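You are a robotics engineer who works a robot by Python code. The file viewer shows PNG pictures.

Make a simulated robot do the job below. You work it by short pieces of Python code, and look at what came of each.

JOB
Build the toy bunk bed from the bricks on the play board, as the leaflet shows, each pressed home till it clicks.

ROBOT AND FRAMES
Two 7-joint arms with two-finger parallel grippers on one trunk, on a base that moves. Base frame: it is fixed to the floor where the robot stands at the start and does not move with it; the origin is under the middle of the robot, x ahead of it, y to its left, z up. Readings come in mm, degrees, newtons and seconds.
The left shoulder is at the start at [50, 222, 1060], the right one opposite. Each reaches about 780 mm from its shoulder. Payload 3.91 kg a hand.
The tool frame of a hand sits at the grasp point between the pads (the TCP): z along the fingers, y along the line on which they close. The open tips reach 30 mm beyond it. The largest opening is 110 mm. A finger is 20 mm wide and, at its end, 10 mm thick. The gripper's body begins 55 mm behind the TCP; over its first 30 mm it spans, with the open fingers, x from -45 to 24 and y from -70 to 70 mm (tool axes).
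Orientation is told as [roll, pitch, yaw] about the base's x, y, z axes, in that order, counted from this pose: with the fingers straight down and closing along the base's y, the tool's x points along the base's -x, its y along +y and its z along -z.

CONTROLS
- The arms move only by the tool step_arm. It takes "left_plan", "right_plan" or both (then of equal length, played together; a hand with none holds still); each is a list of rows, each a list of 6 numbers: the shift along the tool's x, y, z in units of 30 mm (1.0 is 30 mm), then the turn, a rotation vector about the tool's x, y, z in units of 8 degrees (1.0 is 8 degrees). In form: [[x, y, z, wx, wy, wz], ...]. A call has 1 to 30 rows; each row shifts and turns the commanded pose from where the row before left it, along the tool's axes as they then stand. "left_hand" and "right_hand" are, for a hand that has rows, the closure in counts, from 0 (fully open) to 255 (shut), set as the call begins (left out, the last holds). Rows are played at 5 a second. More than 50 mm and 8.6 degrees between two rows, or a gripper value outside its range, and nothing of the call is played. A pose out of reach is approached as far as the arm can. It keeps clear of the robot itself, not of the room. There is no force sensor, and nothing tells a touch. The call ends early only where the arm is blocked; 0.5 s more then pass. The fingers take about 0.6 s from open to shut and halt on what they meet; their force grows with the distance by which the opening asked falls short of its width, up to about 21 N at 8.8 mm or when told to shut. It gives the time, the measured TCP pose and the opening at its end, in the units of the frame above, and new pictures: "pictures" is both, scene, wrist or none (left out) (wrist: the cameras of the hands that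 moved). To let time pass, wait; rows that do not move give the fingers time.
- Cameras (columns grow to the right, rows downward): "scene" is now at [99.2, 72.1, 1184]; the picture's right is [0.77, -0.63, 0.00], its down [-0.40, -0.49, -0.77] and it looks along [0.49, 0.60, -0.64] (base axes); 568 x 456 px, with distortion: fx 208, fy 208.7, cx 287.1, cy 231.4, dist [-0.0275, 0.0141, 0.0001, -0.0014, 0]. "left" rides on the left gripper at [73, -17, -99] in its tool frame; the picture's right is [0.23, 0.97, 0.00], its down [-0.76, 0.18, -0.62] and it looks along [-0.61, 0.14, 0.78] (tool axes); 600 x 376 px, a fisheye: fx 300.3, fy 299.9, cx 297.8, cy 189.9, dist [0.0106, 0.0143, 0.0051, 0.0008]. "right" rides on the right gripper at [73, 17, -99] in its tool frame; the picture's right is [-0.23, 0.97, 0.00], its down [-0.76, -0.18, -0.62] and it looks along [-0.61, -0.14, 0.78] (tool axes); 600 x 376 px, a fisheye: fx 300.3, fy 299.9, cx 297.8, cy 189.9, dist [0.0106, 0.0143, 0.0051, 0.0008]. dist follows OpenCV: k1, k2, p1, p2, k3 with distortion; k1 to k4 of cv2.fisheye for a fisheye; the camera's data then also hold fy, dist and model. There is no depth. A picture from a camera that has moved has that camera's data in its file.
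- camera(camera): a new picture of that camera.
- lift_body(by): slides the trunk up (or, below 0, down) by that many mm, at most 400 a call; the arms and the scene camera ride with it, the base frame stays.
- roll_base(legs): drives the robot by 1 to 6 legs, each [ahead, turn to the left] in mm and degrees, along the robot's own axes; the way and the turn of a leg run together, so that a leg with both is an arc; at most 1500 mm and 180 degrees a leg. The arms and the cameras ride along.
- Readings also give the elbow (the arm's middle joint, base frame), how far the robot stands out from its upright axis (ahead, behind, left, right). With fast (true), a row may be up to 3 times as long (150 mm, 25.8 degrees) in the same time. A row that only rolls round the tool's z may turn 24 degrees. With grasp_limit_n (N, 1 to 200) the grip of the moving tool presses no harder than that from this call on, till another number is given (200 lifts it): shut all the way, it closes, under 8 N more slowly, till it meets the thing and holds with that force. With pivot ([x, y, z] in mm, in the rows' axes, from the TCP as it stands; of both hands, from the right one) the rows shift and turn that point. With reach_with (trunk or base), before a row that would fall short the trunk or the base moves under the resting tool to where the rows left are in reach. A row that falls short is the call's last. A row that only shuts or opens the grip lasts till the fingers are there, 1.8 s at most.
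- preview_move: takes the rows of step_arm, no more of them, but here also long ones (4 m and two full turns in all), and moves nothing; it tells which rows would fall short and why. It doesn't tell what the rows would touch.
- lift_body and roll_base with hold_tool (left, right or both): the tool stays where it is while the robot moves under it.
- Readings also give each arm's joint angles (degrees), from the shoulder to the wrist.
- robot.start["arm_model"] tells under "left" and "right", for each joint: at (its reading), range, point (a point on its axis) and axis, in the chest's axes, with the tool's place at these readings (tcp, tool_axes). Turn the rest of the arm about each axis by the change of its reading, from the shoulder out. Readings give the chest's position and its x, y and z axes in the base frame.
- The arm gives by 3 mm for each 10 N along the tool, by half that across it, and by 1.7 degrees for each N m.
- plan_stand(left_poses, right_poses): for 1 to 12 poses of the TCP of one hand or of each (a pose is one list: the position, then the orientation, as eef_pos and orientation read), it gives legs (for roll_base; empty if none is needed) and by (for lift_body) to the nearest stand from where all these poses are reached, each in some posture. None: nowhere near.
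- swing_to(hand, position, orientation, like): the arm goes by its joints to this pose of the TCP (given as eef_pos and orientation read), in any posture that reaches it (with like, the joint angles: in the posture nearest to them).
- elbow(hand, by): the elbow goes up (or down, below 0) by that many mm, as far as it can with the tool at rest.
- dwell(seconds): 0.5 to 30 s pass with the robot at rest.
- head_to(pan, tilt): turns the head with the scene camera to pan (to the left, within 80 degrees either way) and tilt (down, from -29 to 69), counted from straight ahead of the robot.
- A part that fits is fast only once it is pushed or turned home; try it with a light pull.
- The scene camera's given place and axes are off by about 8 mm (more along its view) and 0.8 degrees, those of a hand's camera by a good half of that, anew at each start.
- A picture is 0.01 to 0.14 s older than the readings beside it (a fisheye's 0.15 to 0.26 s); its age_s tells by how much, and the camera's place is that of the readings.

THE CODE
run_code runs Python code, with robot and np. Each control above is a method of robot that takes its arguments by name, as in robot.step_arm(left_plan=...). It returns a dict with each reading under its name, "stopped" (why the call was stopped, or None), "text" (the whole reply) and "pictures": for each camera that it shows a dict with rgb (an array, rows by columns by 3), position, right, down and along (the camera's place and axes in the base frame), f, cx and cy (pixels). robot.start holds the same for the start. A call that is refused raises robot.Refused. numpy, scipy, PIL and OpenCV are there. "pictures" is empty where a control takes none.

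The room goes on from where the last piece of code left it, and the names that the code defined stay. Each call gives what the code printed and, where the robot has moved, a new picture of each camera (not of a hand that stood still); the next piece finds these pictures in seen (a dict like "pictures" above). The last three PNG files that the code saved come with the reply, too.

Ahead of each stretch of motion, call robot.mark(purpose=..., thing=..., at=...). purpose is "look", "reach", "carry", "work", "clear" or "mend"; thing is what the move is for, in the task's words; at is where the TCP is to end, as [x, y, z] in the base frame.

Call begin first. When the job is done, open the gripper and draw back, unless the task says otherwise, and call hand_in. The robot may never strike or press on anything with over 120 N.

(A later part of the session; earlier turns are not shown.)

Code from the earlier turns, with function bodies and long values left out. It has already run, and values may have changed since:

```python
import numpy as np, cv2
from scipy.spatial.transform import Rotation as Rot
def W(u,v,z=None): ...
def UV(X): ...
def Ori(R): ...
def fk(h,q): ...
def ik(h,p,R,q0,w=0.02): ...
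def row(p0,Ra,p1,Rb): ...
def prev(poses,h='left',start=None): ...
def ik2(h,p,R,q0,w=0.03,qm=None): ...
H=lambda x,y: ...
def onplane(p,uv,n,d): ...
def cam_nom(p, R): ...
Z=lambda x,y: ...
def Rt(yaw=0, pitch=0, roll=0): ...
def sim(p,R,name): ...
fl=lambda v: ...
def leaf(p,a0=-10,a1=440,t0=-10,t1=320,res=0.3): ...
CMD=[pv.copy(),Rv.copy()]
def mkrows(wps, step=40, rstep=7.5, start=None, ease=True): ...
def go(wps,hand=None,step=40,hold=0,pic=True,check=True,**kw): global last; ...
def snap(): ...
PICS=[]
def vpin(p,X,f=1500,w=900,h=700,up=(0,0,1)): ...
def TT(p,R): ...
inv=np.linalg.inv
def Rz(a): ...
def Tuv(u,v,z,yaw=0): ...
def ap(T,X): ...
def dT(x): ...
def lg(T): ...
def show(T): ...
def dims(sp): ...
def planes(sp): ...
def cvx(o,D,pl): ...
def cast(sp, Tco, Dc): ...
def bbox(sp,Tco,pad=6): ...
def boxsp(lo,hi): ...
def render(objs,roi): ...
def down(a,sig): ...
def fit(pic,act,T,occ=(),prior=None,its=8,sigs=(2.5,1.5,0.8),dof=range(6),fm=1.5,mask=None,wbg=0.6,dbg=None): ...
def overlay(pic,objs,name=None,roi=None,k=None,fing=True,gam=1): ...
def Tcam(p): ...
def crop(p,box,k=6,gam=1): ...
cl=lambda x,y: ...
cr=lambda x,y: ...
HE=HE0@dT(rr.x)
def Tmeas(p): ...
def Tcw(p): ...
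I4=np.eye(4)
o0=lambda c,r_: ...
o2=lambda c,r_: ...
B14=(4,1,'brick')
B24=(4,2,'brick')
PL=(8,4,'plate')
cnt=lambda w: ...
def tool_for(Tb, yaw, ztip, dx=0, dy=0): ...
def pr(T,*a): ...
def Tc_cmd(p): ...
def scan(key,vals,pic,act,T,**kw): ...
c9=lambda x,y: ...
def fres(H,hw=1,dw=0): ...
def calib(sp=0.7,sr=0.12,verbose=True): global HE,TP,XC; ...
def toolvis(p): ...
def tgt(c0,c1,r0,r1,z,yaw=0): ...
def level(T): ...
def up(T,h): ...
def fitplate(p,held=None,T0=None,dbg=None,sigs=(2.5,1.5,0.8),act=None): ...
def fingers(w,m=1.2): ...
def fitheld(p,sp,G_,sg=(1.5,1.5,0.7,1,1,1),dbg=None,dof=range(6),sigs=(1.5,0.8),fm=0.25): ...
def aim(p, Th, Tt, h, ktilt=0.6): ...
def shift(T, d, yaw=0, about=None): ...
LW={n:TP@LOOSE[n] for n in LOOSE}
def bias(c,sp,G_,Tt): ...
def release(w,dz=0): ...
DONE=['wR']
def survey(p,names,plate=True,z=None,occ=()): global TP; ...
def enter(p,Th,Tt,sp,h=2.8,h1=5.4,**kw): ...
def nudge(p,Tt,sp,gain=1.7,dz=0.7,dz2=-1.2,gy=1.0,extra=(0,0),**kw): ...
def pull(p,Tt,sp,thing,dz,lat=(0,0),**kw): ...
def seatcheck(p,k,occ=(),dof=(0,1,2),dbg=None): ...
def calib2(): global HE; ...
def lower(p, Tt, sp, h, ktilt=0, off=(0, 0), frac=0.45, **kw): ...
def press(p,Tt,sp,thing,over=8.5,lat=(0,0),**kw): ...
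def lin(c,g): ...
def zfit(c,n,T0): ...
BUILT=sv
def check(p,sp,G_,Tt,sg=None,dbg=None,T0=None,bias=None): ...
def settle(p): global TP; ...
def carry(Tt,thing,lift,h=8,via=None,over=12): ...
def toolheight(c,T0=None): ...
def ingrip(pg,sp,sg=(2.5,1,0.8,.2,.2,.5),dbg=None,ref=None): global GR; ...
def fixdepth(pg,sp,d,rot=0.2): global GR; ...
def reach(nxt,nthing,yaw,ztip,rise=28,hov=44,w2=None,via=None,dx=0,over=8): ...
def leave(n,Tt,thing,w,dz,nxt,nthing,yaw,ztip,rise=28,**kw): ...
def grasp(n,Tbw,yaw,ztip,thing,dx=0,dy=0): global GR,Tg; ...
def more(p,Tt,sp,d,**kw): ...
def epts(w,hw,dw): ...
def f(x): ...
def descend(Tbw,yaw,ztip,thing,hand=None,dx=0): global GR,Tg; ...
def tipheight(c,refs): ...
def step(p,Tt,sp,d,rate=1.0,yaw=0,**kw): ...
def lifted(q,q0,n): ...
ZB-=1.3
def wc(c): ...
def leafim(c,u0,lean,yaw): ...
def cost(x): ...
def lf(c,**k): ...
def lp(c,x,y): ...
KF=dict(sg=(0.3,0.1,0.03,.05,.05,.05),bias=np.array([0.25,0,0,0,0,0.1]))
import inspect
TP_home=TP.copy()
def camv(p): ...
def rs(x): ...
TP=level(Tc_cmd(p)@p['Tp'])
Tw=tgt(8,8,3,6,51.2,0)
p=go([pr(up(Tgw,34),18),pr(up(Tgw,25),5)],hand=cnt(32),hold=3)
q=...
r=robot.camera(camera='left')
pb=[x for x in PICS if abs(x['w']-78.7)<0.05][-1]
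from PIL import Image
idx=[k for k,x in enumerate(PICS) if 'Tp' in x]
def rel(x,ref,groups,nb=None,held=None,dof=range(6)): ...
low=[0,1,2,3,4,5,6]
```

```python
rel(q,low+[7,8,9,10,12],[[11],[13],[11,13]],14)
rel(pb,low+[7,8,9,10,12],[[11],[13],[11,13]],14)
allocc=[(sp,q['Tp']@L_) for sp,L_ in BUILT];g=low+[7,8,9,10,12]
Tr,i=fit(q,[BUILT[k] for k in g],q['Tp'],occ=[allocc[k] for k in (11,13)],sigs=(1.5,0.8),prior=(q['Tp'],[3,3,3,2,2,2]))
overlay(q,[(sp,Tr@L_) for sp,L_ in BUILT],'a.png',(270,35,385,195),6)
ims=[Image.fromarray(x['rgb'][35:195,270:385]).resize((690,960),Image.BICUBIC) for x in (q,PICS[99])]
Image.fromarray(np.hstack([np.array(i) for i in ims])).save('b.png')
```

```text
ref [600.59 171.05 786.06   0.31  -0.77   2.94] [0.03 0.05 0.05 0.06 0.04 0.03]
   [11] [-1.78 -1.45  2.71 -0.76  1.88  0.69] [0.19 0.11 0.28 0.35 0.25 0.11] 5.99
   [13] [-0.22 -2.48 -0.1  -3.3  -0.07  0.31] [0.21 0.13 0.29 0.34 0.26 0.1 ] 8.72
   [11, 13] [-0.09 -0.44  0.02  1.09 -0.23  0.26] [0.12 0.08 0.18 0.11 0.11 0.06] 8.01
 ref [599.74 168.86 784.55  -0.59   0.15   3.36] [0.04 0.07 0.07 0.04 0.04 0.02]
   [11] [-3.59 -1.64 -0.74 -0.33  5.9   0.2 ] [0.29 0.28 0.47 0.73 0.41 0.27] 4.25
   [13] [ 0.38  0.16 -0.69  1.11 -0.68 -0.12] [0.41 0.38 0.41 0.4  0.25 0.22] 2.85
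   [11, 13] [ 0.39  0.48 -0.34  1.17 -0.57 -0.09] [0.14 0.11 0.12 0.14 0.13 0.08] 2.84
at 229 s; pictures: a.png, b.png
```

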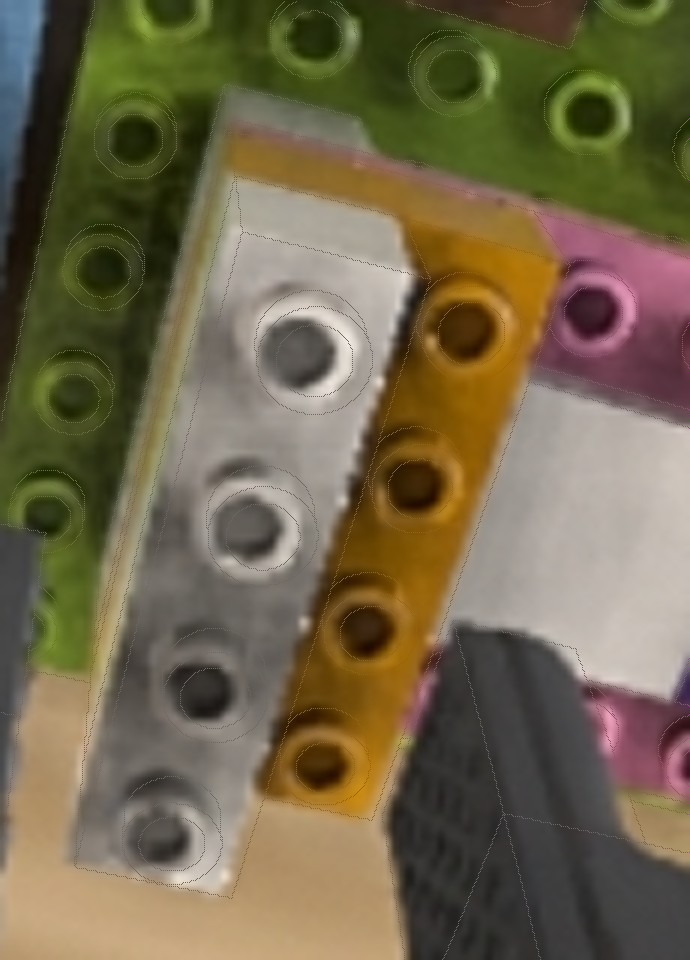

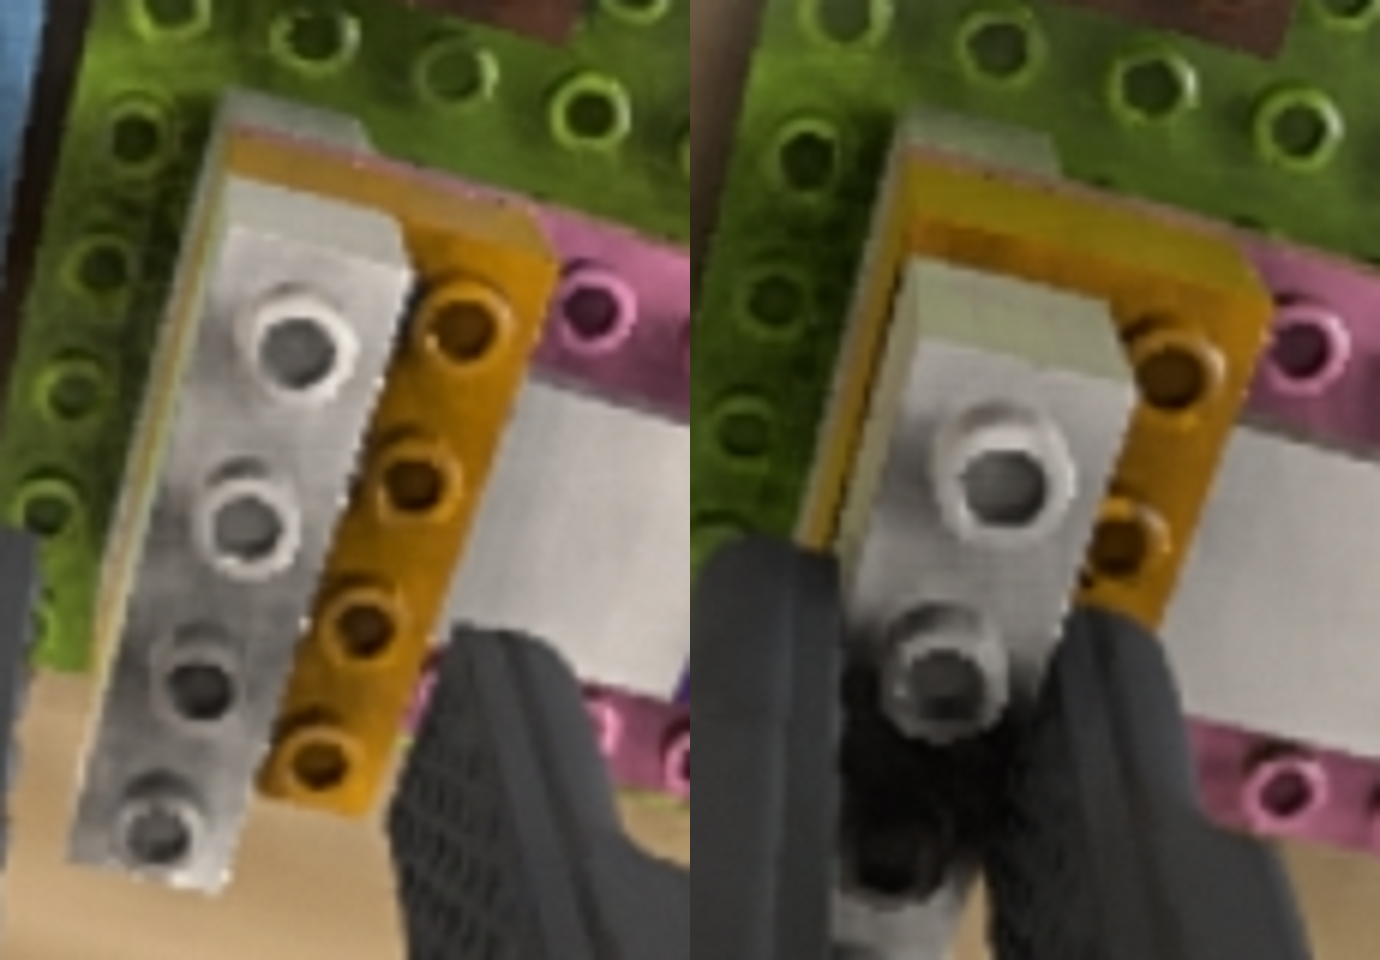

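```python
dR=Rot.from_rotvec(np.radians(W(-0.63,0.45,0))).as_matrix()
CMD[1]=dR@CMD[1]
q['cmd']=(CMD[0].copy(),CMD[1].copy())
print(show(Tc_cmd(q)@Tr))
TP=level(Tc_cmd(q)@Tr);zb=TP[2,3];TP[2,3]=ZB
X=TP@Tw;X[2,3]+=zb-ZB
Tg=tool_for(X,0,9);GR=inv(Tg)@X
robot.mark(purpose='mend',thing='grip the dragged build by its top white brick',at=fl(Tg[:3,3]))
go([pr(up(Tg,9),10),pr(up(Tg,2.5),7),pr(Tg,2.5)],pic=False)
pg=go([],hand=255,hold=2)
BUILT.pop();DONE.pop()
ingrip(pg,B14,dbg='b.png')
Th=check(pg,B14,GR,Tw,**KF)
```

```text
[599.68 169.79 785.59  -0.3   -0.29   2.94]
t 229.7 stop None cmd [618.54 114.68 875.79] err [ 1.59 -0.47  1.51] rot [-0.09 -0.1  -0.24] w 31.4 q [65.2, 50.0, -71.6, 110.4, 74.8, -94.3, 85.4] chest 1131.9
t 230.4 stop None cmd [618.54 114.68 875.79] err [ 1.59 -0.47  1.41] rot [-0.09 -0.1  -0.24] w 14.6 q [65.2, 50.0, -71.6, 110.4, 74.8, -94.3, 85.4] chest 1131.9
 held vs expected [-1.08 -0.12 -0.14  0.   -0.29 -0.25] sd [0.14 0.09 0.22 0.18 0.15 0.11] rms 8.23
 in tool [ 1.08 -0.12 39.14]
 plate fit sd [0.02 0.04 0.04 0.04 0.03 0.02] rms 6.44 | tool vis-cmd [ 1.4  -0.75 -0.92] [ 0.02  0.34 -0.16]
 held vs expected [ 0.   -0.   -0.   -0.   -0.02 -0.  ] sd [0.04 0.03 0.03 0.05 0.05 0.05] rms 8.22
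 PART vs SEAT [-0.2  -0.91 -1.02  0.04  0.03 -0.51]
at 230 s; pictures: scene, left, b.png
```

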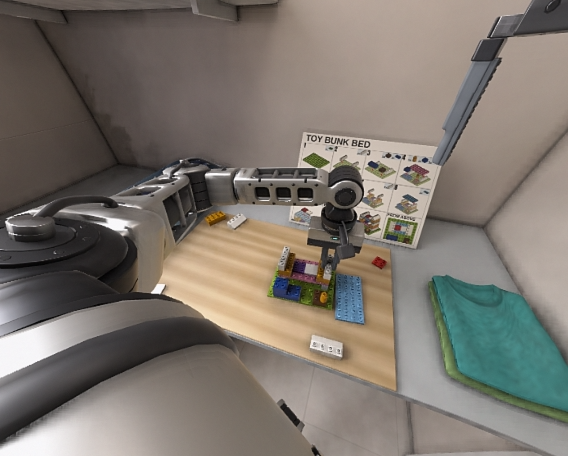

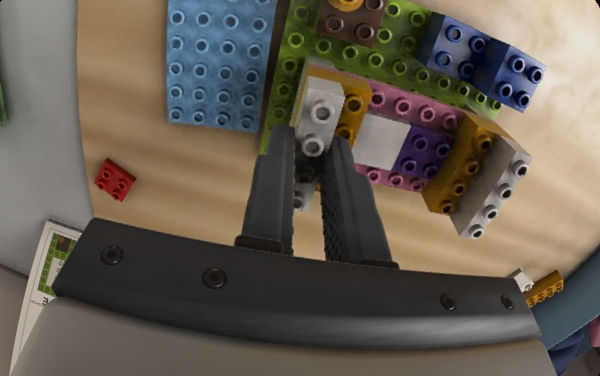

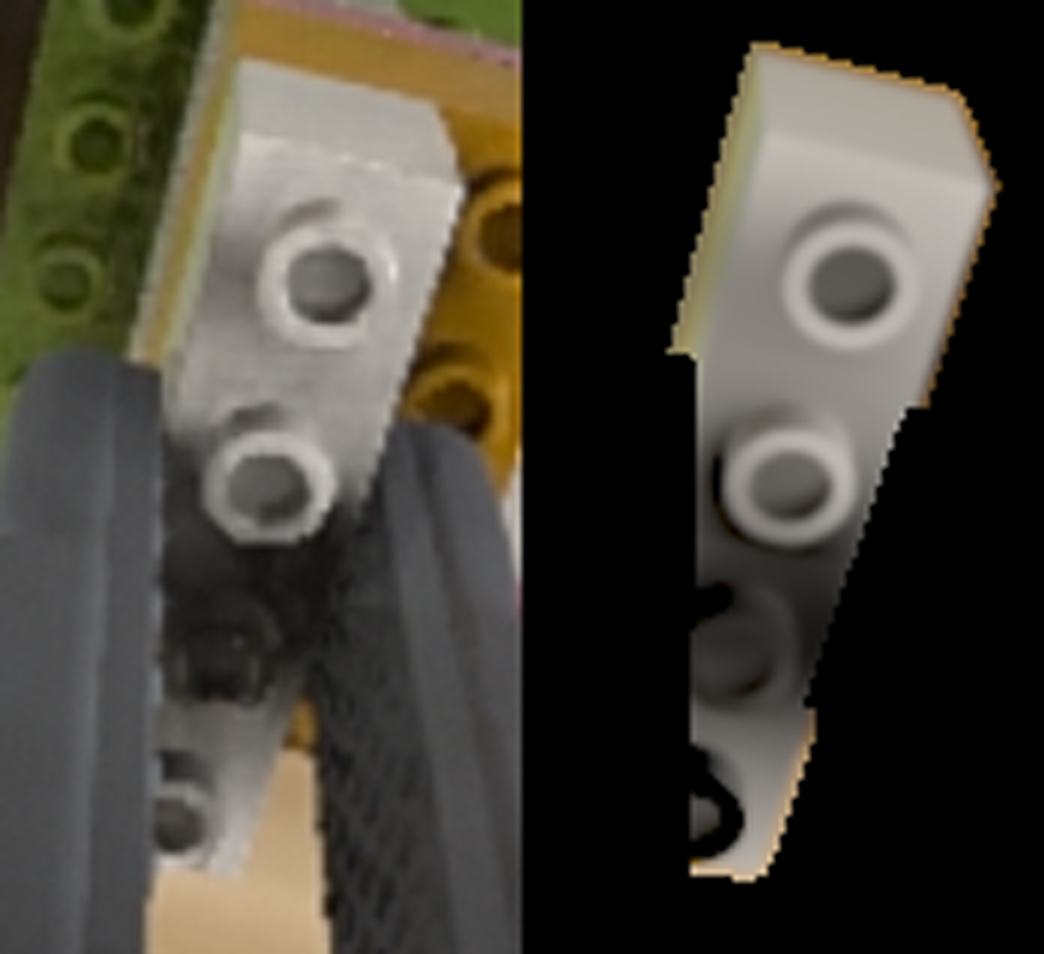

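```python
def rel2(x,ref,groups,held,dof=(0,1)):
    B=BUILT;allocc=[(sp,x['Tp']@L_) for sp,L_ in B];ex=[held]
    Tr,i=fit(x,[B[k] for k in ref],x['Tp'],occ=[allocc[k] for k in range(len(B)) if k not in ref]+ex,sigs=(1.5,0.8),prior=(x['Tp'],[3,3,3,2,2,2]))
    print(' ref',show(Tc_cmd(x)@Tr),i['sd'])
    for g in groups:
        C=B[g[0]][1].copy();C[:3,:3]=np.eye(3)
        T,i=fit(x,[(B[k][0],inv(C)@B[k][1]) for k in g],Tr@C,occ=[allocc[k] for k in range(len(B)) if k not in g]+ex,sigs=(1.5,0.8),dof=dof,prior=(Tr@C,[3,3,3,2,2,2]))
        print('  ',g,lg(inv(Tr@C)@T)[list(dof)],i['sd'][list(dof)],i['rms'])
    print('   held',lg(inv(Tr@Tw)@held[1]))
for x in (PICS[104],PICS[105],pg):
    print('--');rel2(x,low,[[1],[7],[8],[9],[10],[11],[12]],(B14,x['Thraw']))
ims=[Image.fromarray(x['rgb'][40:200,275:390]).resize((690,960),Image.BICUBIC) for x in (pg,PICS[105])]
Image.fromarray(np.hstack([np.array(i) for i in ims])).save('b.png')
```

```text
--
 ref [666.48 271.94 777.21  -0.58   0.48   3.25] [0.03 0.05 0.08 0.07 0.06 0.03]
   [1] [-2.36 -1.53] [0.17 0.14] 2.96
   [7] [-0.12 -0.38] [0.04 0.04] 9.15
   [8] [ 0.06 -0.35] [0.03 0.03] 2.41
   [9] [ 0.12 -0.17] [0.05 0.05] 3.95
   [10] [ 0.14 -0.11] [0.05 0.06] 5.23
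   [11] [-0.38 -0.56] [0.04 0.04] 4.36
   [12] [0.15 0.13] [0.04 0.04] 7.02
   held [ 0.43 -0.37 -1.46  0.57 -0.48 -0.06]
--
 ref [666.49 271.8  786.29  -0.65   0.48   3.26] [0.03 0.05 0.07 0.06 0.06 0.03]
   [1] [-3.06 -3.17] [0.12 0.11] 3.5
   [7] [-0.08 -0.32] [0.04 0.04] 9.36
   [8] [ 0.05 -0.3 ] [0.03 0.03] 2.49
   [9] [ 0.17 -0.13] [0.05 0.05] 4.41
   [10] [ 0.17 -0.02] [0.04 0.06] 5.51
   [11] [-0.33 -0.44] [0.05 0.04] 4.7
   [12] [0.12 0.19] [0.03 0.04] 7.1
   held [ 0.44 -0.31 -1.31  0.64 -0.47 -0.07]
--
 ref [598.35 170.25 786.03  -0.64   0.43   3.18] [0.04 0.05 0.08 0.07 0.07 0.03]
   [1] [-2.45 -2.99] [0.12 0.12] 3.9
   [7] [-0.38 -0.3 ] [0.04 0.04] 9.19
   [8] [-0.08 -0.14] [0.03 0.03] 2.94
   [9] [0.12 0.05] [0.04 0.04] 2.84
   [10] [0.37 0.59] [0.05 0.08] 5.26
   [11] [-0.78 -0.9 ] [0.05 0.04] 5.34
   [12] [0.07 0.87] [0.05 0.06] 7.7
   held [-0.38 -1.28 -1.09  0.64 -0.73 -0.49]
at 230 s; pictures: b.png
```

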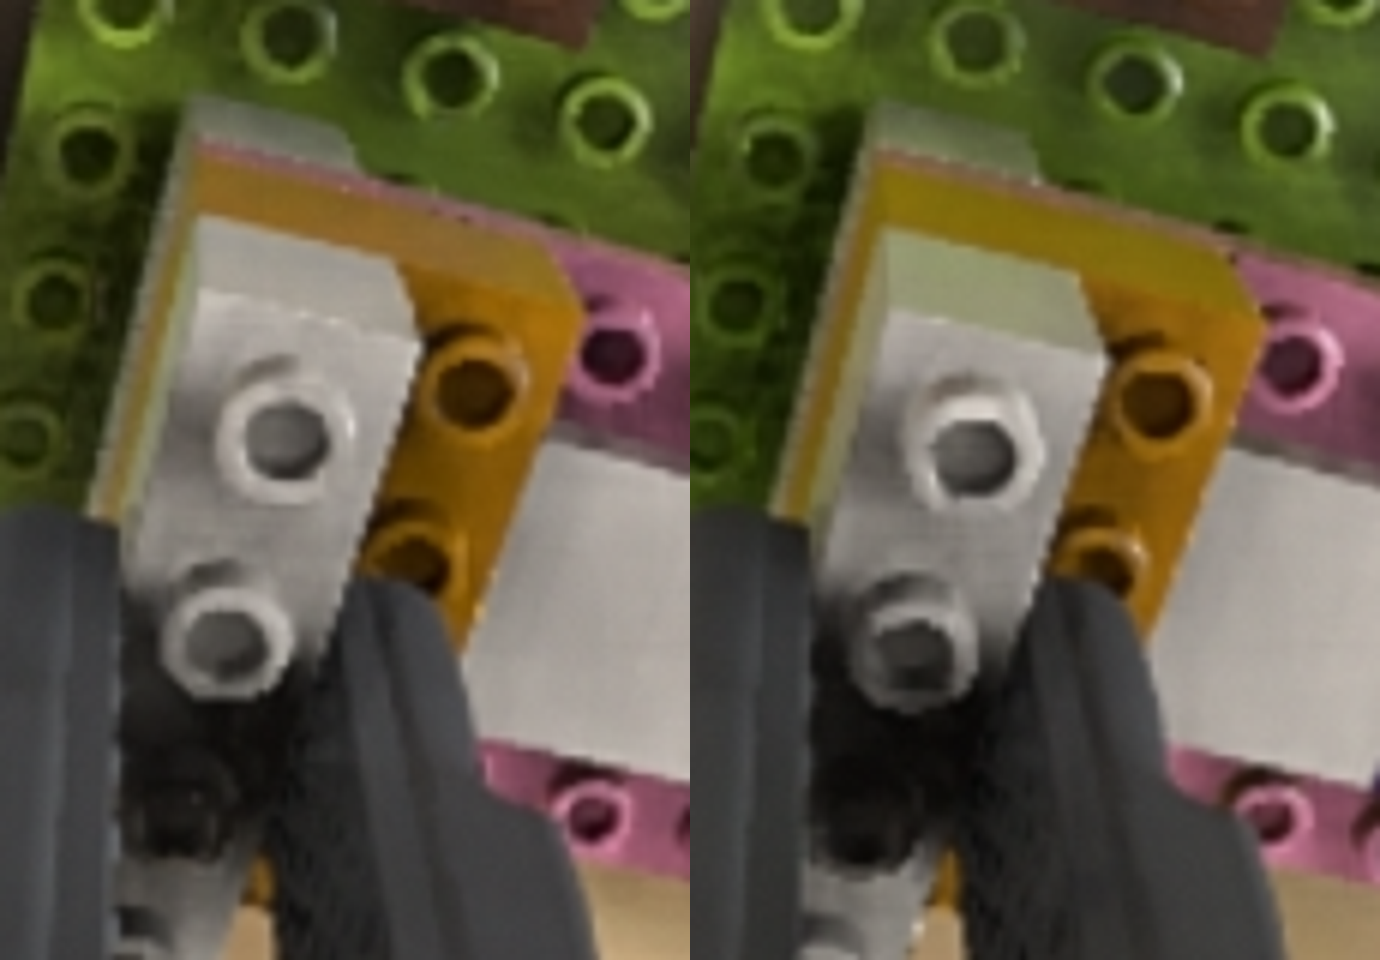

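```python
Tcur=level(Tc_cmd(pg)@pg['Tp']);Tcur[2,3]=ZB
Tn=TP_home@inv(Tcur)@TT(*CMD)
T0=TT(*CMD)
def mid(A,B,s):
    X=B.copy();X[:3,3]=A[:3,3]+(B[:3,3]-A[:3,3])*s;return X
robot.mark(purpose='mend',thing='slide the build back to its place',at=fl(Tn[:3,3]))
p=go([pr(mid(T0,Tn,0.06),8),pr(mid(T0,Tn,0.92),19),pr(Tn,6)],hold=3)
TP=TP_home.copy()
Th=check(p,B14,GR,Tw,T0=pg['Tp'],**KF)
rel2(p,low,[[7],[8],[9],[10],[11],[12]],(B14,p['Thraw']))
```

```text
t 232.9 stop None cmd [687.57 216.85 875.79] err [ 1.68 -0.83  1.41] rot [-0.19 -0.11 -0.11] w 14.6 q [64.1, 64.0, -69.5, 102.0, 78.6, -89.1, 64.2] chest 1132.4
 plate fit sd [0.02 0.04 0.04 0.04 0.03 0.02] rms 7.09 | tool vis-cmd [ 0.56 -0.01 -0.95] [0.01 0.36 0.04]
 held vs expected [-0.02 -0.01 -0.    0.   -0.01  0.01] sd [0.04 0.03 0.03 0.05 0.05 0.05] rms 9.35
 PART vs SEAT [-0.21 -0.91 -1.05  0.03  0.06 -0.47]
 ref [667.62 272.52 786.19  -0.36   0.32   2.99] [0.03 0.05 0.07 0.06 0.07 0.03]
   [7] [-0.37 -0.24] [0.04 0.04] 10.6
   [8] [-0.19 -0.11] [0.03 0.03] 2.69
   [9] [-0.05  0.09] [0.05 0.05] 4.64
   [10] [-0.03  0.27] [0.05 0.07] 6.55
   [11] [-0.75 -0.67] [0.04 0.04] 5.53
   [12] [-0.21  0.64] [0.04 0.04] 8.15
   held [-0.37 -1.09 -1.    0.36 -0.62 -0.43]
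at 233 s; pictures: scene, left
```

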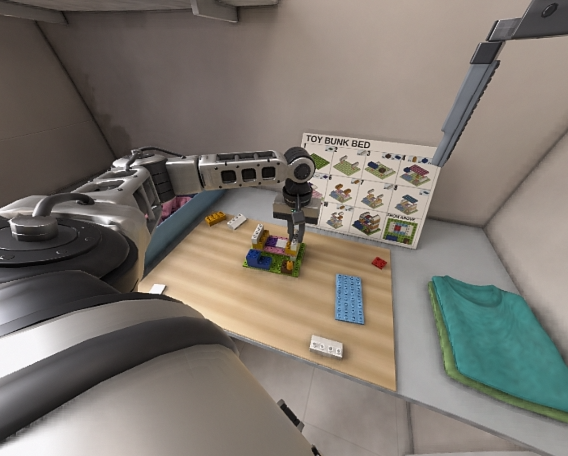

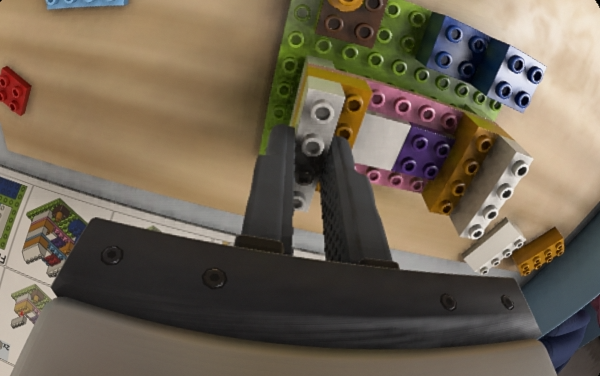

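```python
settle(p)
BUILT.append((B14,Tw));DONE.append('wB2')
Tpr=tool_for(TP@TT([16,0,74.8],np.eye(3)),0,0)
robot.mark(purpose='mend',thing='press both sides of the bed home again',at=fl(Tpr[:3,3]))
release(32)
p=go([pr(up(TT(*CMD),28),14),pr(up(Tpr,13),28),pr(up(Tpr,5),4)],hand=cnt(102),hold=3)
fitplate(p)
for s in(1,-1): print('tip',ap(inv(p['Tp'])@inv(HE),np.array([[0,s*(p['w']/2+5),30.]])).round(1))
def rel3(x,dof=(0,1)):
    B=BUILT;allocc=[(sp,x['Tp']@L_) for sp,L_ in B];ref=low
    Tr,i=fit(x,[B[k] for k in ref],x['Tp'],occ=[allocc[k] for k in range(len(B)) if k not in ref],sigs=(1.5,0.8),prior=(x['Tp'],[3,3,3,2,2,2]))
    print(' ref',show(Tc_cmd(x)@Tr),i['sd'])
    for k in range(7,len(B)):
        C=B[k][1].copy();C[:3,:3]=np.eye(3)
        try:
            T,i=fit(x,[(B[k][0],inv(C)@B[k][1])],Tr@C,occ=[allocc[j] for j in range(len(B)) if j!=k],sigs=(1.5,0.8),dof=dof,prior=(Tr@C,[3,3,3,2,2,2]))
            print('  ',k,lg(inv(Tr@C)@T)[list(dof)],i['sd'][list(dof)],i['rms'])
        except Exception as e: print('  ',k,'hidden')
    g=list(range(7,len(B)));C=TT([16,0,25.6],np.eye(3))
    T,i=fit(x,[(B[k][0],inv(C)@B[k][1]) for k in g],Tr@C,occ=[allocc[k] for k in ref],sigs=(1.5,0.8),prior=(Tr@C,[3,3,3,2,2,2]))
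    print('  upper',lg(inv(Tr@C)@T),i['sd']);return Tr
Tr=rel3(p)
overlay(p,[(sp,Tr@L_) for sp,L_ in BUILT],'a.png',(130,0,480,240),3)
```

```text
t 233.5 stop None cmd [687.57 216.85 875.79] err [ 1.72 -0.74  1.41] rot [-0.19 -0.11 -0.11] w 31.8 q [64.1, 64.0, -69.5, 101.9, 78.6, -89.1, 64.2] chest 1132.4
t 235.6 stop None cmd [683.84 273.49 895.36] err [ 2.25 -0.53  1.94] rot [-0.19 -0.11 -0.23] w 101.5 q [63.0, 74.2, -66.8, 105.4, 82.3, -88.8, 58.0] chest 1132.4
 plate fit sd [0.03 0.03 0.04 0.04 0.03 0.02] rms 6.05 | tool vis-cmd [ 0.35  0.96 -0.21] [-0.34  0.51 -0.1 ]
tip [[16.2 56.5 79.3]]
tip [[ 16.  -55.   79.9]]
 ref [668.2  272.43 784.88  -0.26   0.27   3.16] [0.05 0.05 0.12 0.09 0.1  0.04]
   7 [-0.21 -0.2 ] [0.04 0.04] 7.97
   8 [-0.01 -0.44] [0.03 0.02] 2.59
   9 [ 0.07 -0.17] [0.05 0.04] 2.96
   10 [ 0.37 -0.08] [0.06 0.06] 4.19
   11 [-0.38 -0.73] [0.04 0.03] 5.8
   12 [-0.3  -0.17] [0.04 0.04] 9.84
   13 [-0.74 -1.22] [0.03 0.03] 5.48
  upper [-0.24 -0.37  1.08  0.91 -0.67  0.1 ] [0.03 0.03 0.04 0.06 0.03 0.02]
at 236 s; pictures: scene, left, a.png
```

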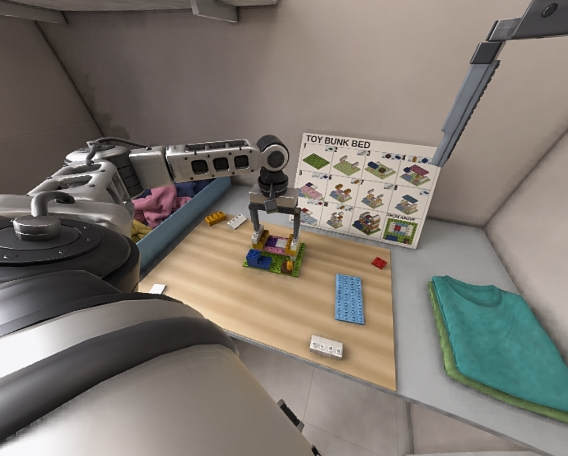

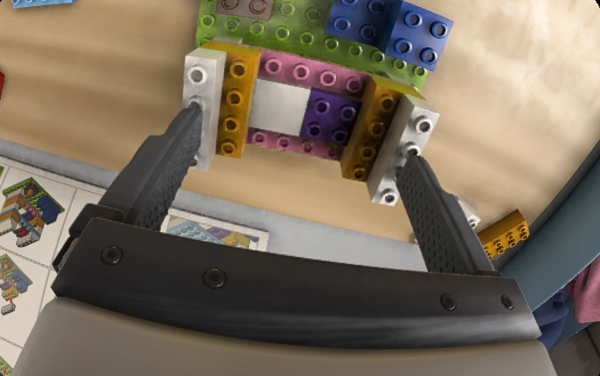

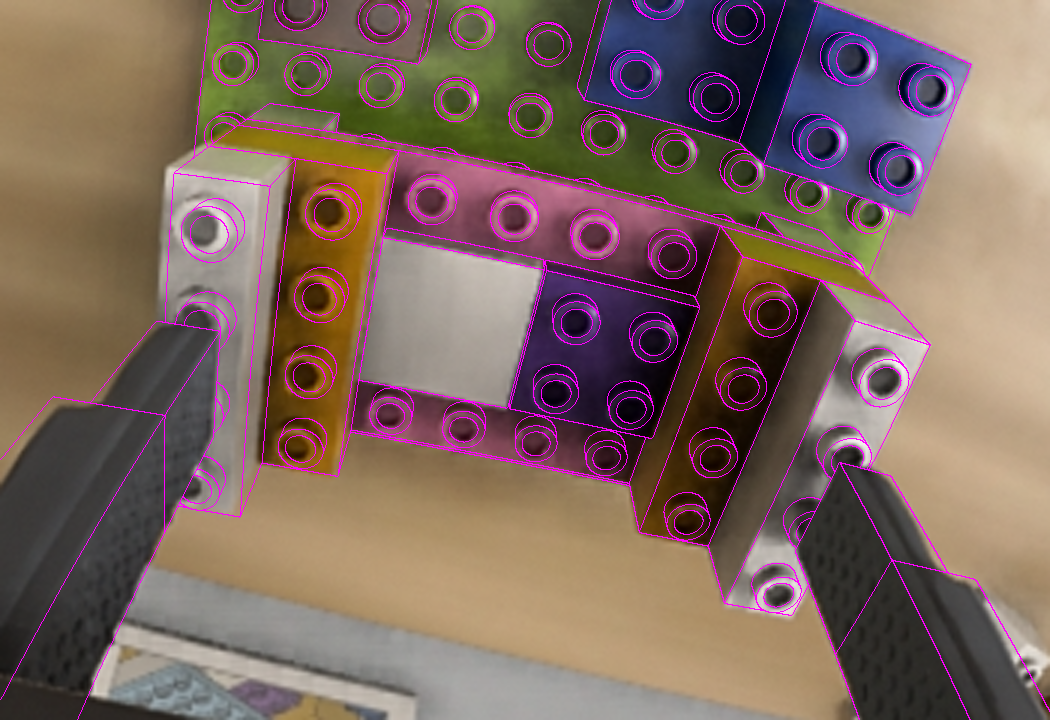

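```python
pA=p
T0=shift(TT(*CMD),[0,-1.0,0])
robot.mark(purpose='mend',thing='press both sides of the bed home again',at=fl(up(T0,-4.8)[:3,3]))
p=go([pr(up(T0,-3),1.6),pr(up(T0,-4.8-15),3)],hold=3)
fitplate(p,T0=pA['Tp']@TT([0,0,4.8],np.eye(3)))
for s in(1,-1): print('tip',ap(inv(p['Tp'])@inv(HE),np.array([[0,s*(p['w']/2+5),30.]])).round(1))
Tr=rel3(p)
overlay(p,[(sp,Tr@L_) for sp,L_ in BUILT],'a.png',(130,0,480,240),3)
```

```text
t 237.9 stop None cmd [683.89 272.49 875.56] err [ 3.29 -1.62 16.94] rot [-0.06 -0.7  -0.14] w 101.6 q [62.2, 73.6, -66.9, 104.8, 81.4, -88.0, 58.0] chest 1131.8
 plate fit sd [0.03 0.03 0.03 0.04 0.03 0.02] rms 5.64 | tool vis-cmd [ 0.16  0.69 15.  ] [-0.27 -0.6  -0.15]
tip [[16.6 55.3 74.7]]
tip [[ 16.3 -56.3  75.3]]
 ref [666.48 272.53 769.94  -0.36   0.88   3.12] [0.05 0.04 0.11 0.08 0.1  0.04]
   7 [ 0.01 -0.27] [0.03 0.03] 7.72
   8 [ 0.15 -0.5 ] [0.03 0.02] 2.46
   9 [ 0.31 -0.22] [0.04 0.03] 2.46
   10 [ 0.52 -0.17] [0.05 0.06] 4.35
   11 [ 0.04 -0.77] [0.04 0.03] 5.3
   12 [ 0.15 -0.12] [0.04 0.04] 7.66
   13 [-0.25 -1.29] [0.03 0.03] 5.19
  upper [-0.07 -0.43  0.92  0.83 -0.28  0.1 ] [0.03 0.03 0.04 0.06 0.03 0.03]
at 238 s; pictures: scene, left, a.png
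```

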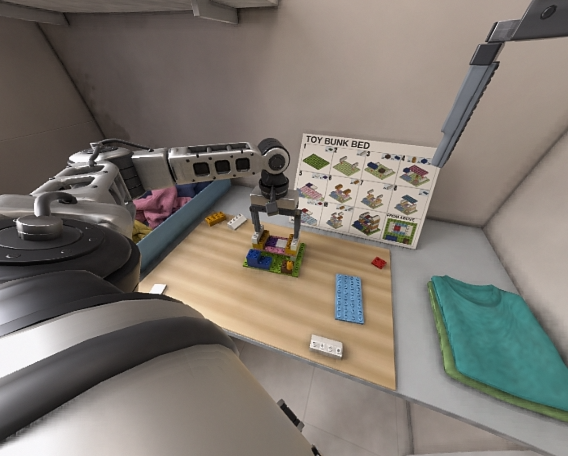

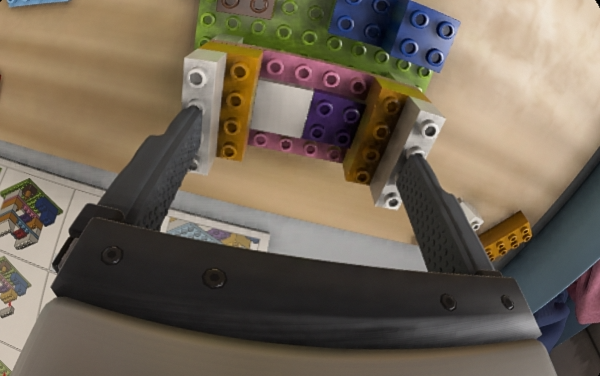

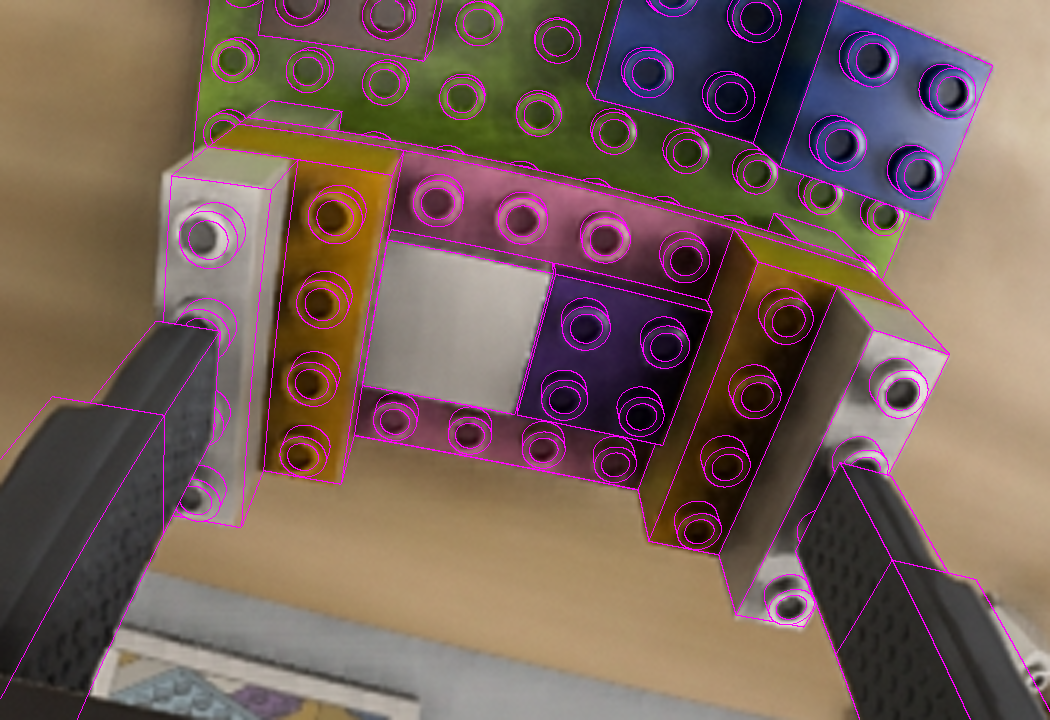

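```python
pB=p
for s in(1,-1): print('tip in low frame',ap(inv(Tr)@inv(HE),np.array([[0,s*(p['w']/2+5),30.]])).round(2))
def upper(x,nb,held=None):
    B=BUILT[:nb];allocc=[(sp,x['Tp']@L_) for sp,L_ in B];ref=low;ex=[held] if held else []
    Tr,i=fit(x,[B[k] for k in ref],x['Tp'],occ=[allocc[k] for k in range(len(B)) if k not in ref]+ex,sigs=(1.5,0.8),prior=(x['Tp'],[3,3,3,2,2,2]))
    g=list(range(7,len(B)));C=TT([16,0,25.6],np.eye(3))
    T,i=fit(x,[(B[k][0],inv(C)@B[k][1]) for k in g],Tr@C,occ=[allocc[k] for k in ref]+ex,sigs=(1.5,0.8),prior=(Tr@C,[3,3,3,2,2,2]))
    print('  low',show(Tc_cmd(x)@Tr)[2:],'upper',lg(inv(Tr@C)@T),i['sd'][2:5])
for k,nb,sp in ((86,11,B24),(90,11,B24),(93,12,B14),(96,12,B14),(99,13,B14),(104,13,B14),(105,13,B14)):
    x=PICS[k];print(k,UV(x['cmd'][0]));upper(x,nb,(sp,x['Thraw']))
print('after')
for k in range(111,len(PICS)):
    x=PICS[k]
    if 'Tp' not in x: continue
    print(k,UV(x['cmd'][0]))
    if 'Thraw' in x: upper(x,13,(B14,x['Thraw']))
    else: upper(x,14)
```

```text
tip in low frame [[16.39 54.33 76.23]]
tip in low frame [[ 16.04 -57.27  75.52]]
86 [686.3  224.36 867.13]
  low [784.92  -0.49   0.19   2.96] upper [ 0.17 -0.1   0.04  0.37 -0.46 -0.03] [0.12 0.1  0.07]
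90 [688.45 225.68 857.82]
  low [786.6   -0.44   0.42   3.  ] upper [ 0.01 -0.28  0.26  0.3  -0.35 -0.04] [0.11 0.09 0.06]
93 [678.48 328.63 884.03]
  low [785.13   0.06   0.32   3.36] upper [ 0.15 -0.29  0.34  0.11 -0.29 -0.11] [0.08 0.09 0.06]
96 [679.82 328.96 875.92]
  low [785.92   0.01   0.54   3.13] upper [ 0.19 -0.37  0.19  0.07 -0.31 -0.12] [0.07 0.08 0.05]
99 [686.45 217.6  884.82]
  low [784.76  -0.63   0.11   3.12] upper [ 0.04 -0.25  0.07  0.34 -0.17 -0.01] [0.08 0.09 0.05]
104 [686.15 217.04 867.44]
  low [777.21  -0.58   0.48   3.25] upper [ 0.06 -0.3   0.21  0.33 -0.36 -0.06] [0.09 0.08 0.04]
105 [686.15 217.04 876.73]
  low [786.29  -0.65   0.48   3.26] upper [ 0.02 -0.39  0.41  0.13 -0.35 -0.05] [0.09 0.09 0.04]
after
111 [618.54 114.68 875.79]
  low [786.03  -0.64   0.43   3.18] upper [ 0.07  0.04  0.31  1.07 -1.03  0.03] [0.09 0.09 0.05]
112 [687.57 216.85 875.79]
  low [786.19  -0.36   0.32   2.99] upper [-0.17 -0.28  0.61  0.42 -0.83  0.  ] [0.08 0.08 0.04]
113 [683.84 273.49 895.36]
  low [784.88  -0.26   0.27   3.16] upper [-0.24 -0.37  1.08  0.91 -0.67  0.1 ] [0.04 0.06 0.03]
114 [683.89 272.49 875.56]
  low [769.94  -0.36   0.88   3.12] upper [-0.07 -0.43  0.92  0.83 -0.28  0.1 ] [0.04 0.06 0.03]
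at 238 s; pictures: none, as the robot has not moved
```

```python
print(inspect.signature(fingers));
F=fingers(66.) 
print(F)
def relg(x,ref,g,C):
    B=BUILT;allocc=[(sp,x['Tp']@L_) for sp,L_ in B];C=TT(C,np.eye(3))
    Tr,i=fit(x,[B[k] for k in ref],x['Tp'],occ=[allocc[k] for k in range(len(B)) if k not in ref],sigs=(1.5,0.8),prior=(x['Tp'],[3,3,3,2,2,2]))
    T,i=fit(x,[(B[k][0],inv(C)@B[k][1]) for k in g],Tr@C,occ=[allocc[k] for k in range(len(B)) if k not in g],sigs=(1.5,0.8),prior=(Tr@C,[3,3,3,2,2,2]))
    print(g,lg(inv(Tr@C)@T),i['sd'])
for x in (pA,pB):
    relg(x,low+[7,8,9,10,12],[11,13],[16,-48,32]);relg(x,low+[7,8,9],[11,13],[16,-48,32]);relg(x,low+[7,8,9],[10,12],[16,48,32])
Image.fromarray(pB['rgb'][20:260,100:500]).resize((1600,960),Image.BICUBIC).save('b.png')
```

```text
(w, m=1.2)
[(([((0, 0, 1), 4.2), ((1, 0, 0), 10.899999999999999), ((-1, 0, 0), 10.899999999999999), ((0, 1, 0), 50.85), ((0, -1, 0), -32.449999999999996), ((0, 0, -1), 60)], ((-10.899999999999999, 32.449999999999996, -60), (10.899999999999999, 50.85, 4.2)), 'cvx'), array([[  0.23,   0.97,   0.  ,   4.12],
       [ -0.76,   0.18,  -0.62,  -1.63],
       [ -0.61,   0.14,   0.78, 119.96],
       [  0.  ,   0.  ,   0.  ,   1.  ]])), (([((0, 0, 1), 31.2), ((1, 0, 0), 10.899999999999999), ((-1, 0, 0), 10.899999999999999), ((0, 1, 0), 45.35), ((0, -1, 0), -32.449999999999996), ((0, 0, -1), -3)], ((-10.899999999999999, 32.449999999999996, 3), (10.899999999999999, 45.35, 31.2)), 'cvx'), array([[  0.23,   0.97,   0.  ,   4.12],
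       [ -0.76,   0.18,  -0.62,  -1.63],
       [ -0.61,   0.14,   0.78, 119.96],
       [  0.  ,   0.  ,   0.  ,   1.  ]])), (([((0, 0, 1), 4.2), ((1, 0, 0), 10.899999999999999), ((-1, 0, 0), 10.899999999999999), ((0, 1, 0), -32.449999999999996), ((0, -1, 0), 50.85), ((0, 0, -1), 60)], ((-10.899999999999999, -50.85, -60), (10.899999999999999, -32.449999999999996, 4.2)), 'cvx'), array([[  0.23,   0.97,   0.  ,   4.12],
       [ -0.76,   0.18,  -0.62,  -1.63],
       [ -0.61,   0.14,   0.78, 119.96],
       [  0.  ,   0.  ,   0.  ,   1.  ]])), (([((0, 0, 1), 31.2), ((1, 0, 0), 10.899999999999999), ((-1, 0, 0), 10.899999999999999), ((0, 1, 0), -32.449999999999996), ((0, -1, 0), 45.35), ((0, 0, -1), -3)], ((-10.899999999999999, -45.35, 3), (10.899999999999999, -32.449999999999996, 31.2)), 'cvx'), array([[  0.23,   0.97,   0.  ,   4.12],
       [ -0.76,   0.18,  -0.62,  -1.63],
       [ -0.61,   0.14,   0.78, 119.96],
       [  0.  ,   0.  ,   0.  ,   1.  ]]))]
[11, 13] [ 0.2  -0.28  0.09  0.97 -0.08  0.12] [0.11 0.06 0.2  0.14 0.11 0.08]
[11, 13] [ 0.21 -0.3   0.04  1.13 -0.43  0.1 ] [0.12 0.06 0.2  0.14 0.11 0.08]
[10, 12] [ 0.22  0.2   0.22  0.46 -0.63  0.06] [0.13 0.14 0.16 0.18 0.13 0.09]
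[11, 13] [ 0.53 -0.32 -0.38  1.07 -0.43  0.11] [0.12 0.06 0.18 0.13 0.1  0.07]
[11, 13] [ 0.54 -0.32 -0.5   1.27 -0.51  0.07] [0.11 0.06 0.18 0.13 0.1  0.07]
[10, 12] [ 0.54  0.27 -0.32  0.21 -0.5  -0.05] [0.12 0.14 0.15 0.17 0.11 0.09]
at 238 s; pictures: b.png
```

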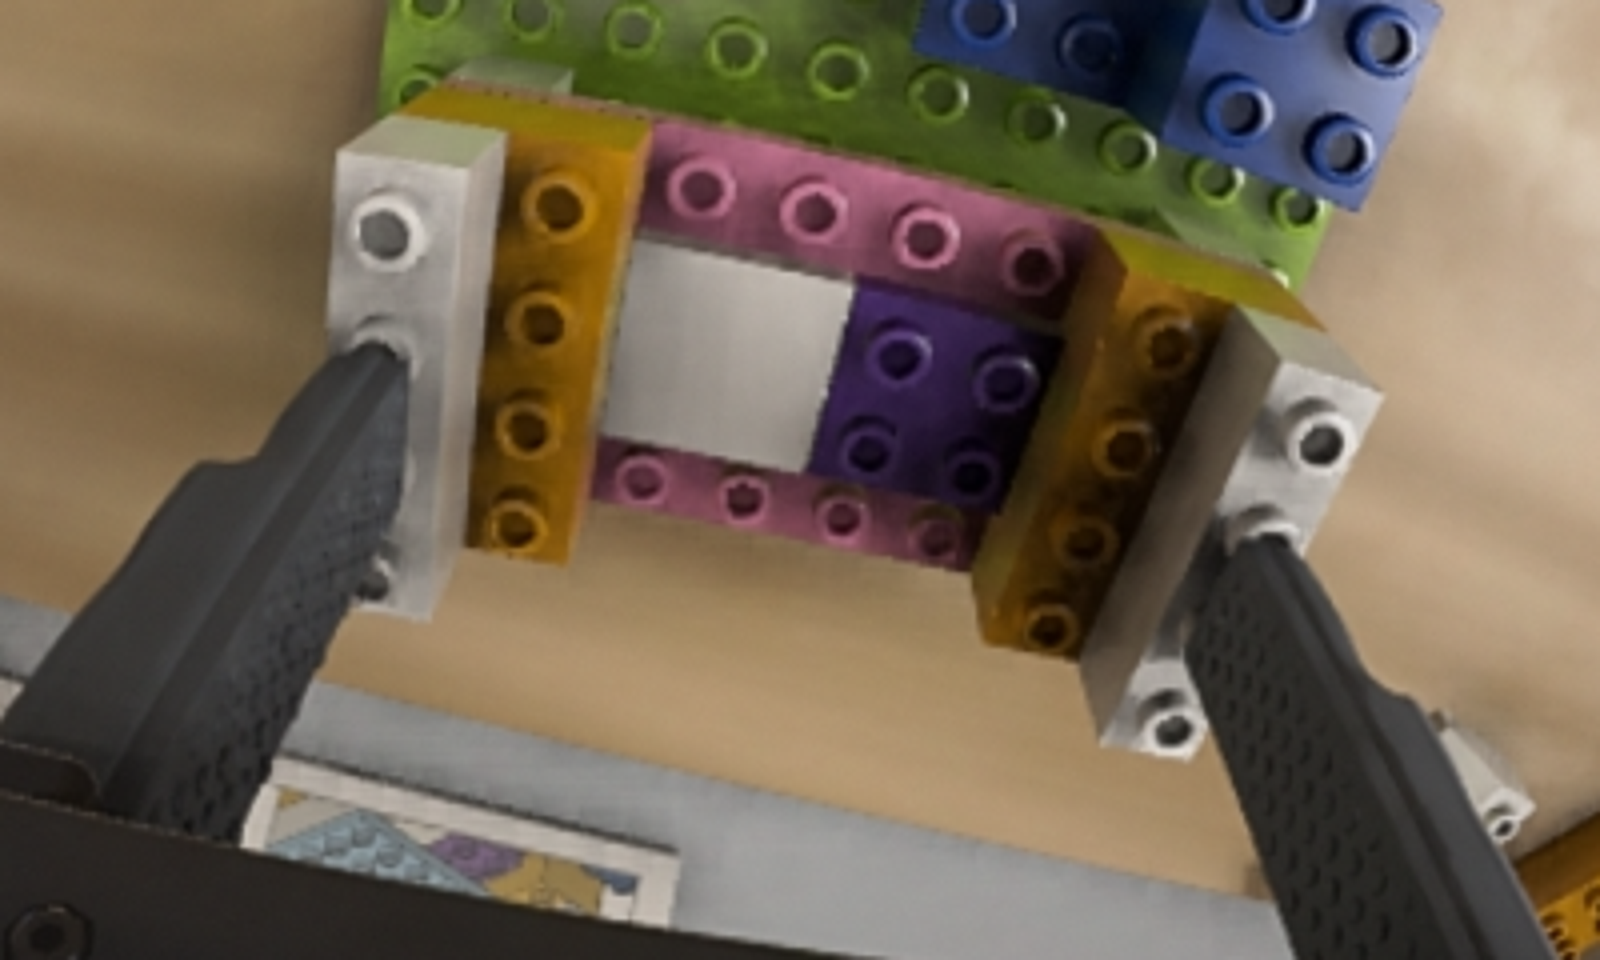

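```python
TP=level(Tc_cmd(pA)@pA['Tp']);TP[2,3]=ZB
T1=up(TT(*CMD),15+4)
robot.mark(purpose='mend',thing='press the orange bricks home again',at=fl(up(T1,-23)[:3,3]))
go([pr(T1,6)],pic=False,hold=1)
go([],hand=cnt(68),hold=1,pic=False)
p=go([pr(up(T1,-12),6),pr(up(T1,-20),4)],hold=3)
fitplate(p)
for s in(1,-1): print('tip',ap(inv(p['Tp'])@inv(HE),np.array([[0,s*(p['w']/2+5),30.]])).round(1))
pC=p
relg(p,low+[7,8,9],[11,13],[16,-48,32]);relg(p,low+[7,8,9],[10,12],[16,48,32])
```

```text
t 239.1 stop None cmd [683.89 272.49 894.56] err [ 2.75 -0.46  3.44] rot [-0.19 -0.11 -0.23] w 101.7 q [62.6, 73.9, -66.3, 105.1, 82.2, -89.0, 58.0] chest 1131.9
t 239.7 stop None cmd [683.89 272.49 894.56] err [3.23 0.75 1.54] rot [-0.2  -0.01 -0.23] w 68.5 q [62.5, 73.9, -66.4, 105.1, 82.1, -88.9, 58.0] chest 1132.0
t 241.2 stop None cmd [683.89 272.49 874.56] err [ 2.84 -0.95  2.74] rot [-0.2  -0.01 -0.23] w 68.5 q [60.4, 73.4, -67.3, 104.4, 80.6, -86.1, 57.8] chest 1132.0
 plate fit sd [0.02 0.03 0.03 0.04 0.03 0.02] rms 6.02 | tool vis-cmd [0.95 0.52 0.37] [-0.46 -0.05 -0.14]
tip [[16.5 38.8 59.1]]
tip [[ 16.2 -39.7  59.7]]
[11, 13] [ 0.65 -0.38 -0.52  1.05 -0.6   0.14] [0.09 0.07 0.16 0.13 0.12 0.09]
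[10, 12] [ 0.49  0.29 -0.19  0.37 -0.37 -0.12] [0.1  0.11 0.14 0.18 0.11 0.1 ]
at 241 s; pictures: scene, left
```

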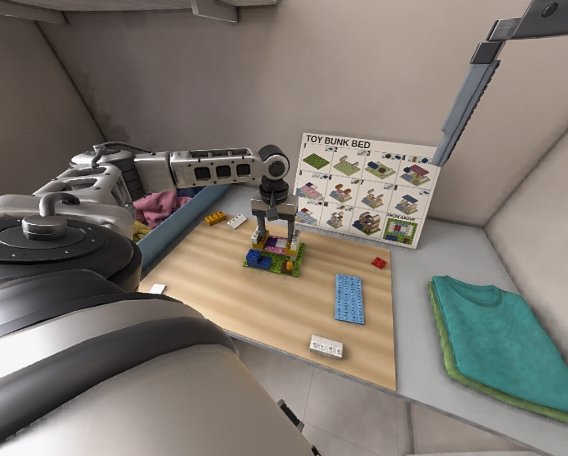

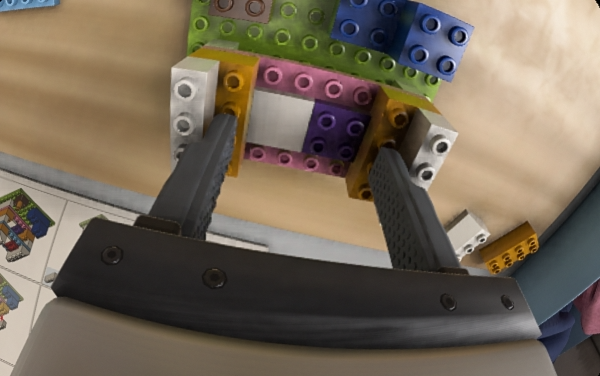

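```python
T0=TT(*CMD)
p=go([pr(up(T0,-3),1.6),pr(up(T0,-3.6-16.5),3)],hold=3)
fitplate(p,T0=pC['Tp']@TT([0,0,3.6],np.eye(3)))
for s in(1,-1): print('tip',ap(inv(p['Tp'])@inv(HE),np.array([[0,s*(p['w']/2+5),30.]])).round(1))
pD=p
relg(p,low+[7,8,9],[11,13],[16,-48,32]);relg(p,low+[7,8,9],[10,12],[16,48,32])
rel3(pC);Tr=rel3(p)
overlay(p,[(sp,p['Tp']@L_) for sp,L_ in BUILT],'a.png',(130,0,480,240),3)
```

```text
t 243.5 stop None cmd [683.89 272.49 854.46] err [ 3.25 -1.26 18.54] rot [-0.07 -0.6  -0.24] w 67.8 q [59.6, 73.1, -67.3, 103.9, 79.9, -85.4, 57.7] chest 1132.2
 plate fit sd [0.02 0.02 0.02 0.03 0.02 0.02] rms 5.84 | tool vis-cmd [ 0.74 -0.2  17.19] [ 0.1  -0.46 -0.04]
tip [[16.5 38.  56.1]]
tip [[ 16.3 -39.8  56. ]]
[11, 13] [ 0.81 -0.55 -0.96 -0.33 -0.75  0.08] [0.09 0.08 0.14 0.12 0.12 0.09]
[10, 12] [ 0.53  0.4  -0.28  0.37 -0.41 -0.09] [0.1  0.11 0.13 0.18 0.11 0.1 ]
 ref [667.32 272.58 784.49  -0.15   0.34   3.21] [0.04 0.04 0.09 0.07 0.08 0.04]
   7 [-0.02 -0.17] [0.03 0.03] 8.7
   8 [ 0.13 -0.42] [0.03 0.02] 2.68
   9 [ 0.26 -0.13] [0.03 0.03] 2.43
   10 [ 0.42 -0.06] [0.05 0.05] 4.7
   11 [ 0.01 -0.71] [0.04 0.04] 5.13
   12 [ 0.19 -0.06] [0.03 0.03] 6.97
   13 [-0.26 -1.12] [0.02 0.02] 5.91
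  upper [-0.03 -0.23  0.78  1.09 -0.3   0.2 ] [0.02 0.03 0.03 0.06 0.03 0.03]
 ref [666.8  272.42 768.29  -0.32   0.78   3.19] [0.04 0.03 0.08 0.07 0.08 0.03]
   7 [ 0.03 -0.22] [0.03 0.03] 9.02
   8 [ 0.21 -0.41] [0.02 0.02] 2.68
   9 [ 0.33 -0.14] [0.03 0.03] 2.55
   10 [ 0.42 -0.01] [0.05 0.05] 4.71
   11 [-0.19 -0.25] [0.04 0.03] 4.87
   12 [ 0.18 -0.07] [0.03 0.03] 6.74
   13 [-0.36 -0.29] [0.02 0.02] 5.93
  upper [ 0.23 -0.16  0.18  0.33 -0.4  -0.14] [0.02 0.02 0.03 0.05 0.03 0.02]
at 244 s; pictures: scene, left, a.png
```

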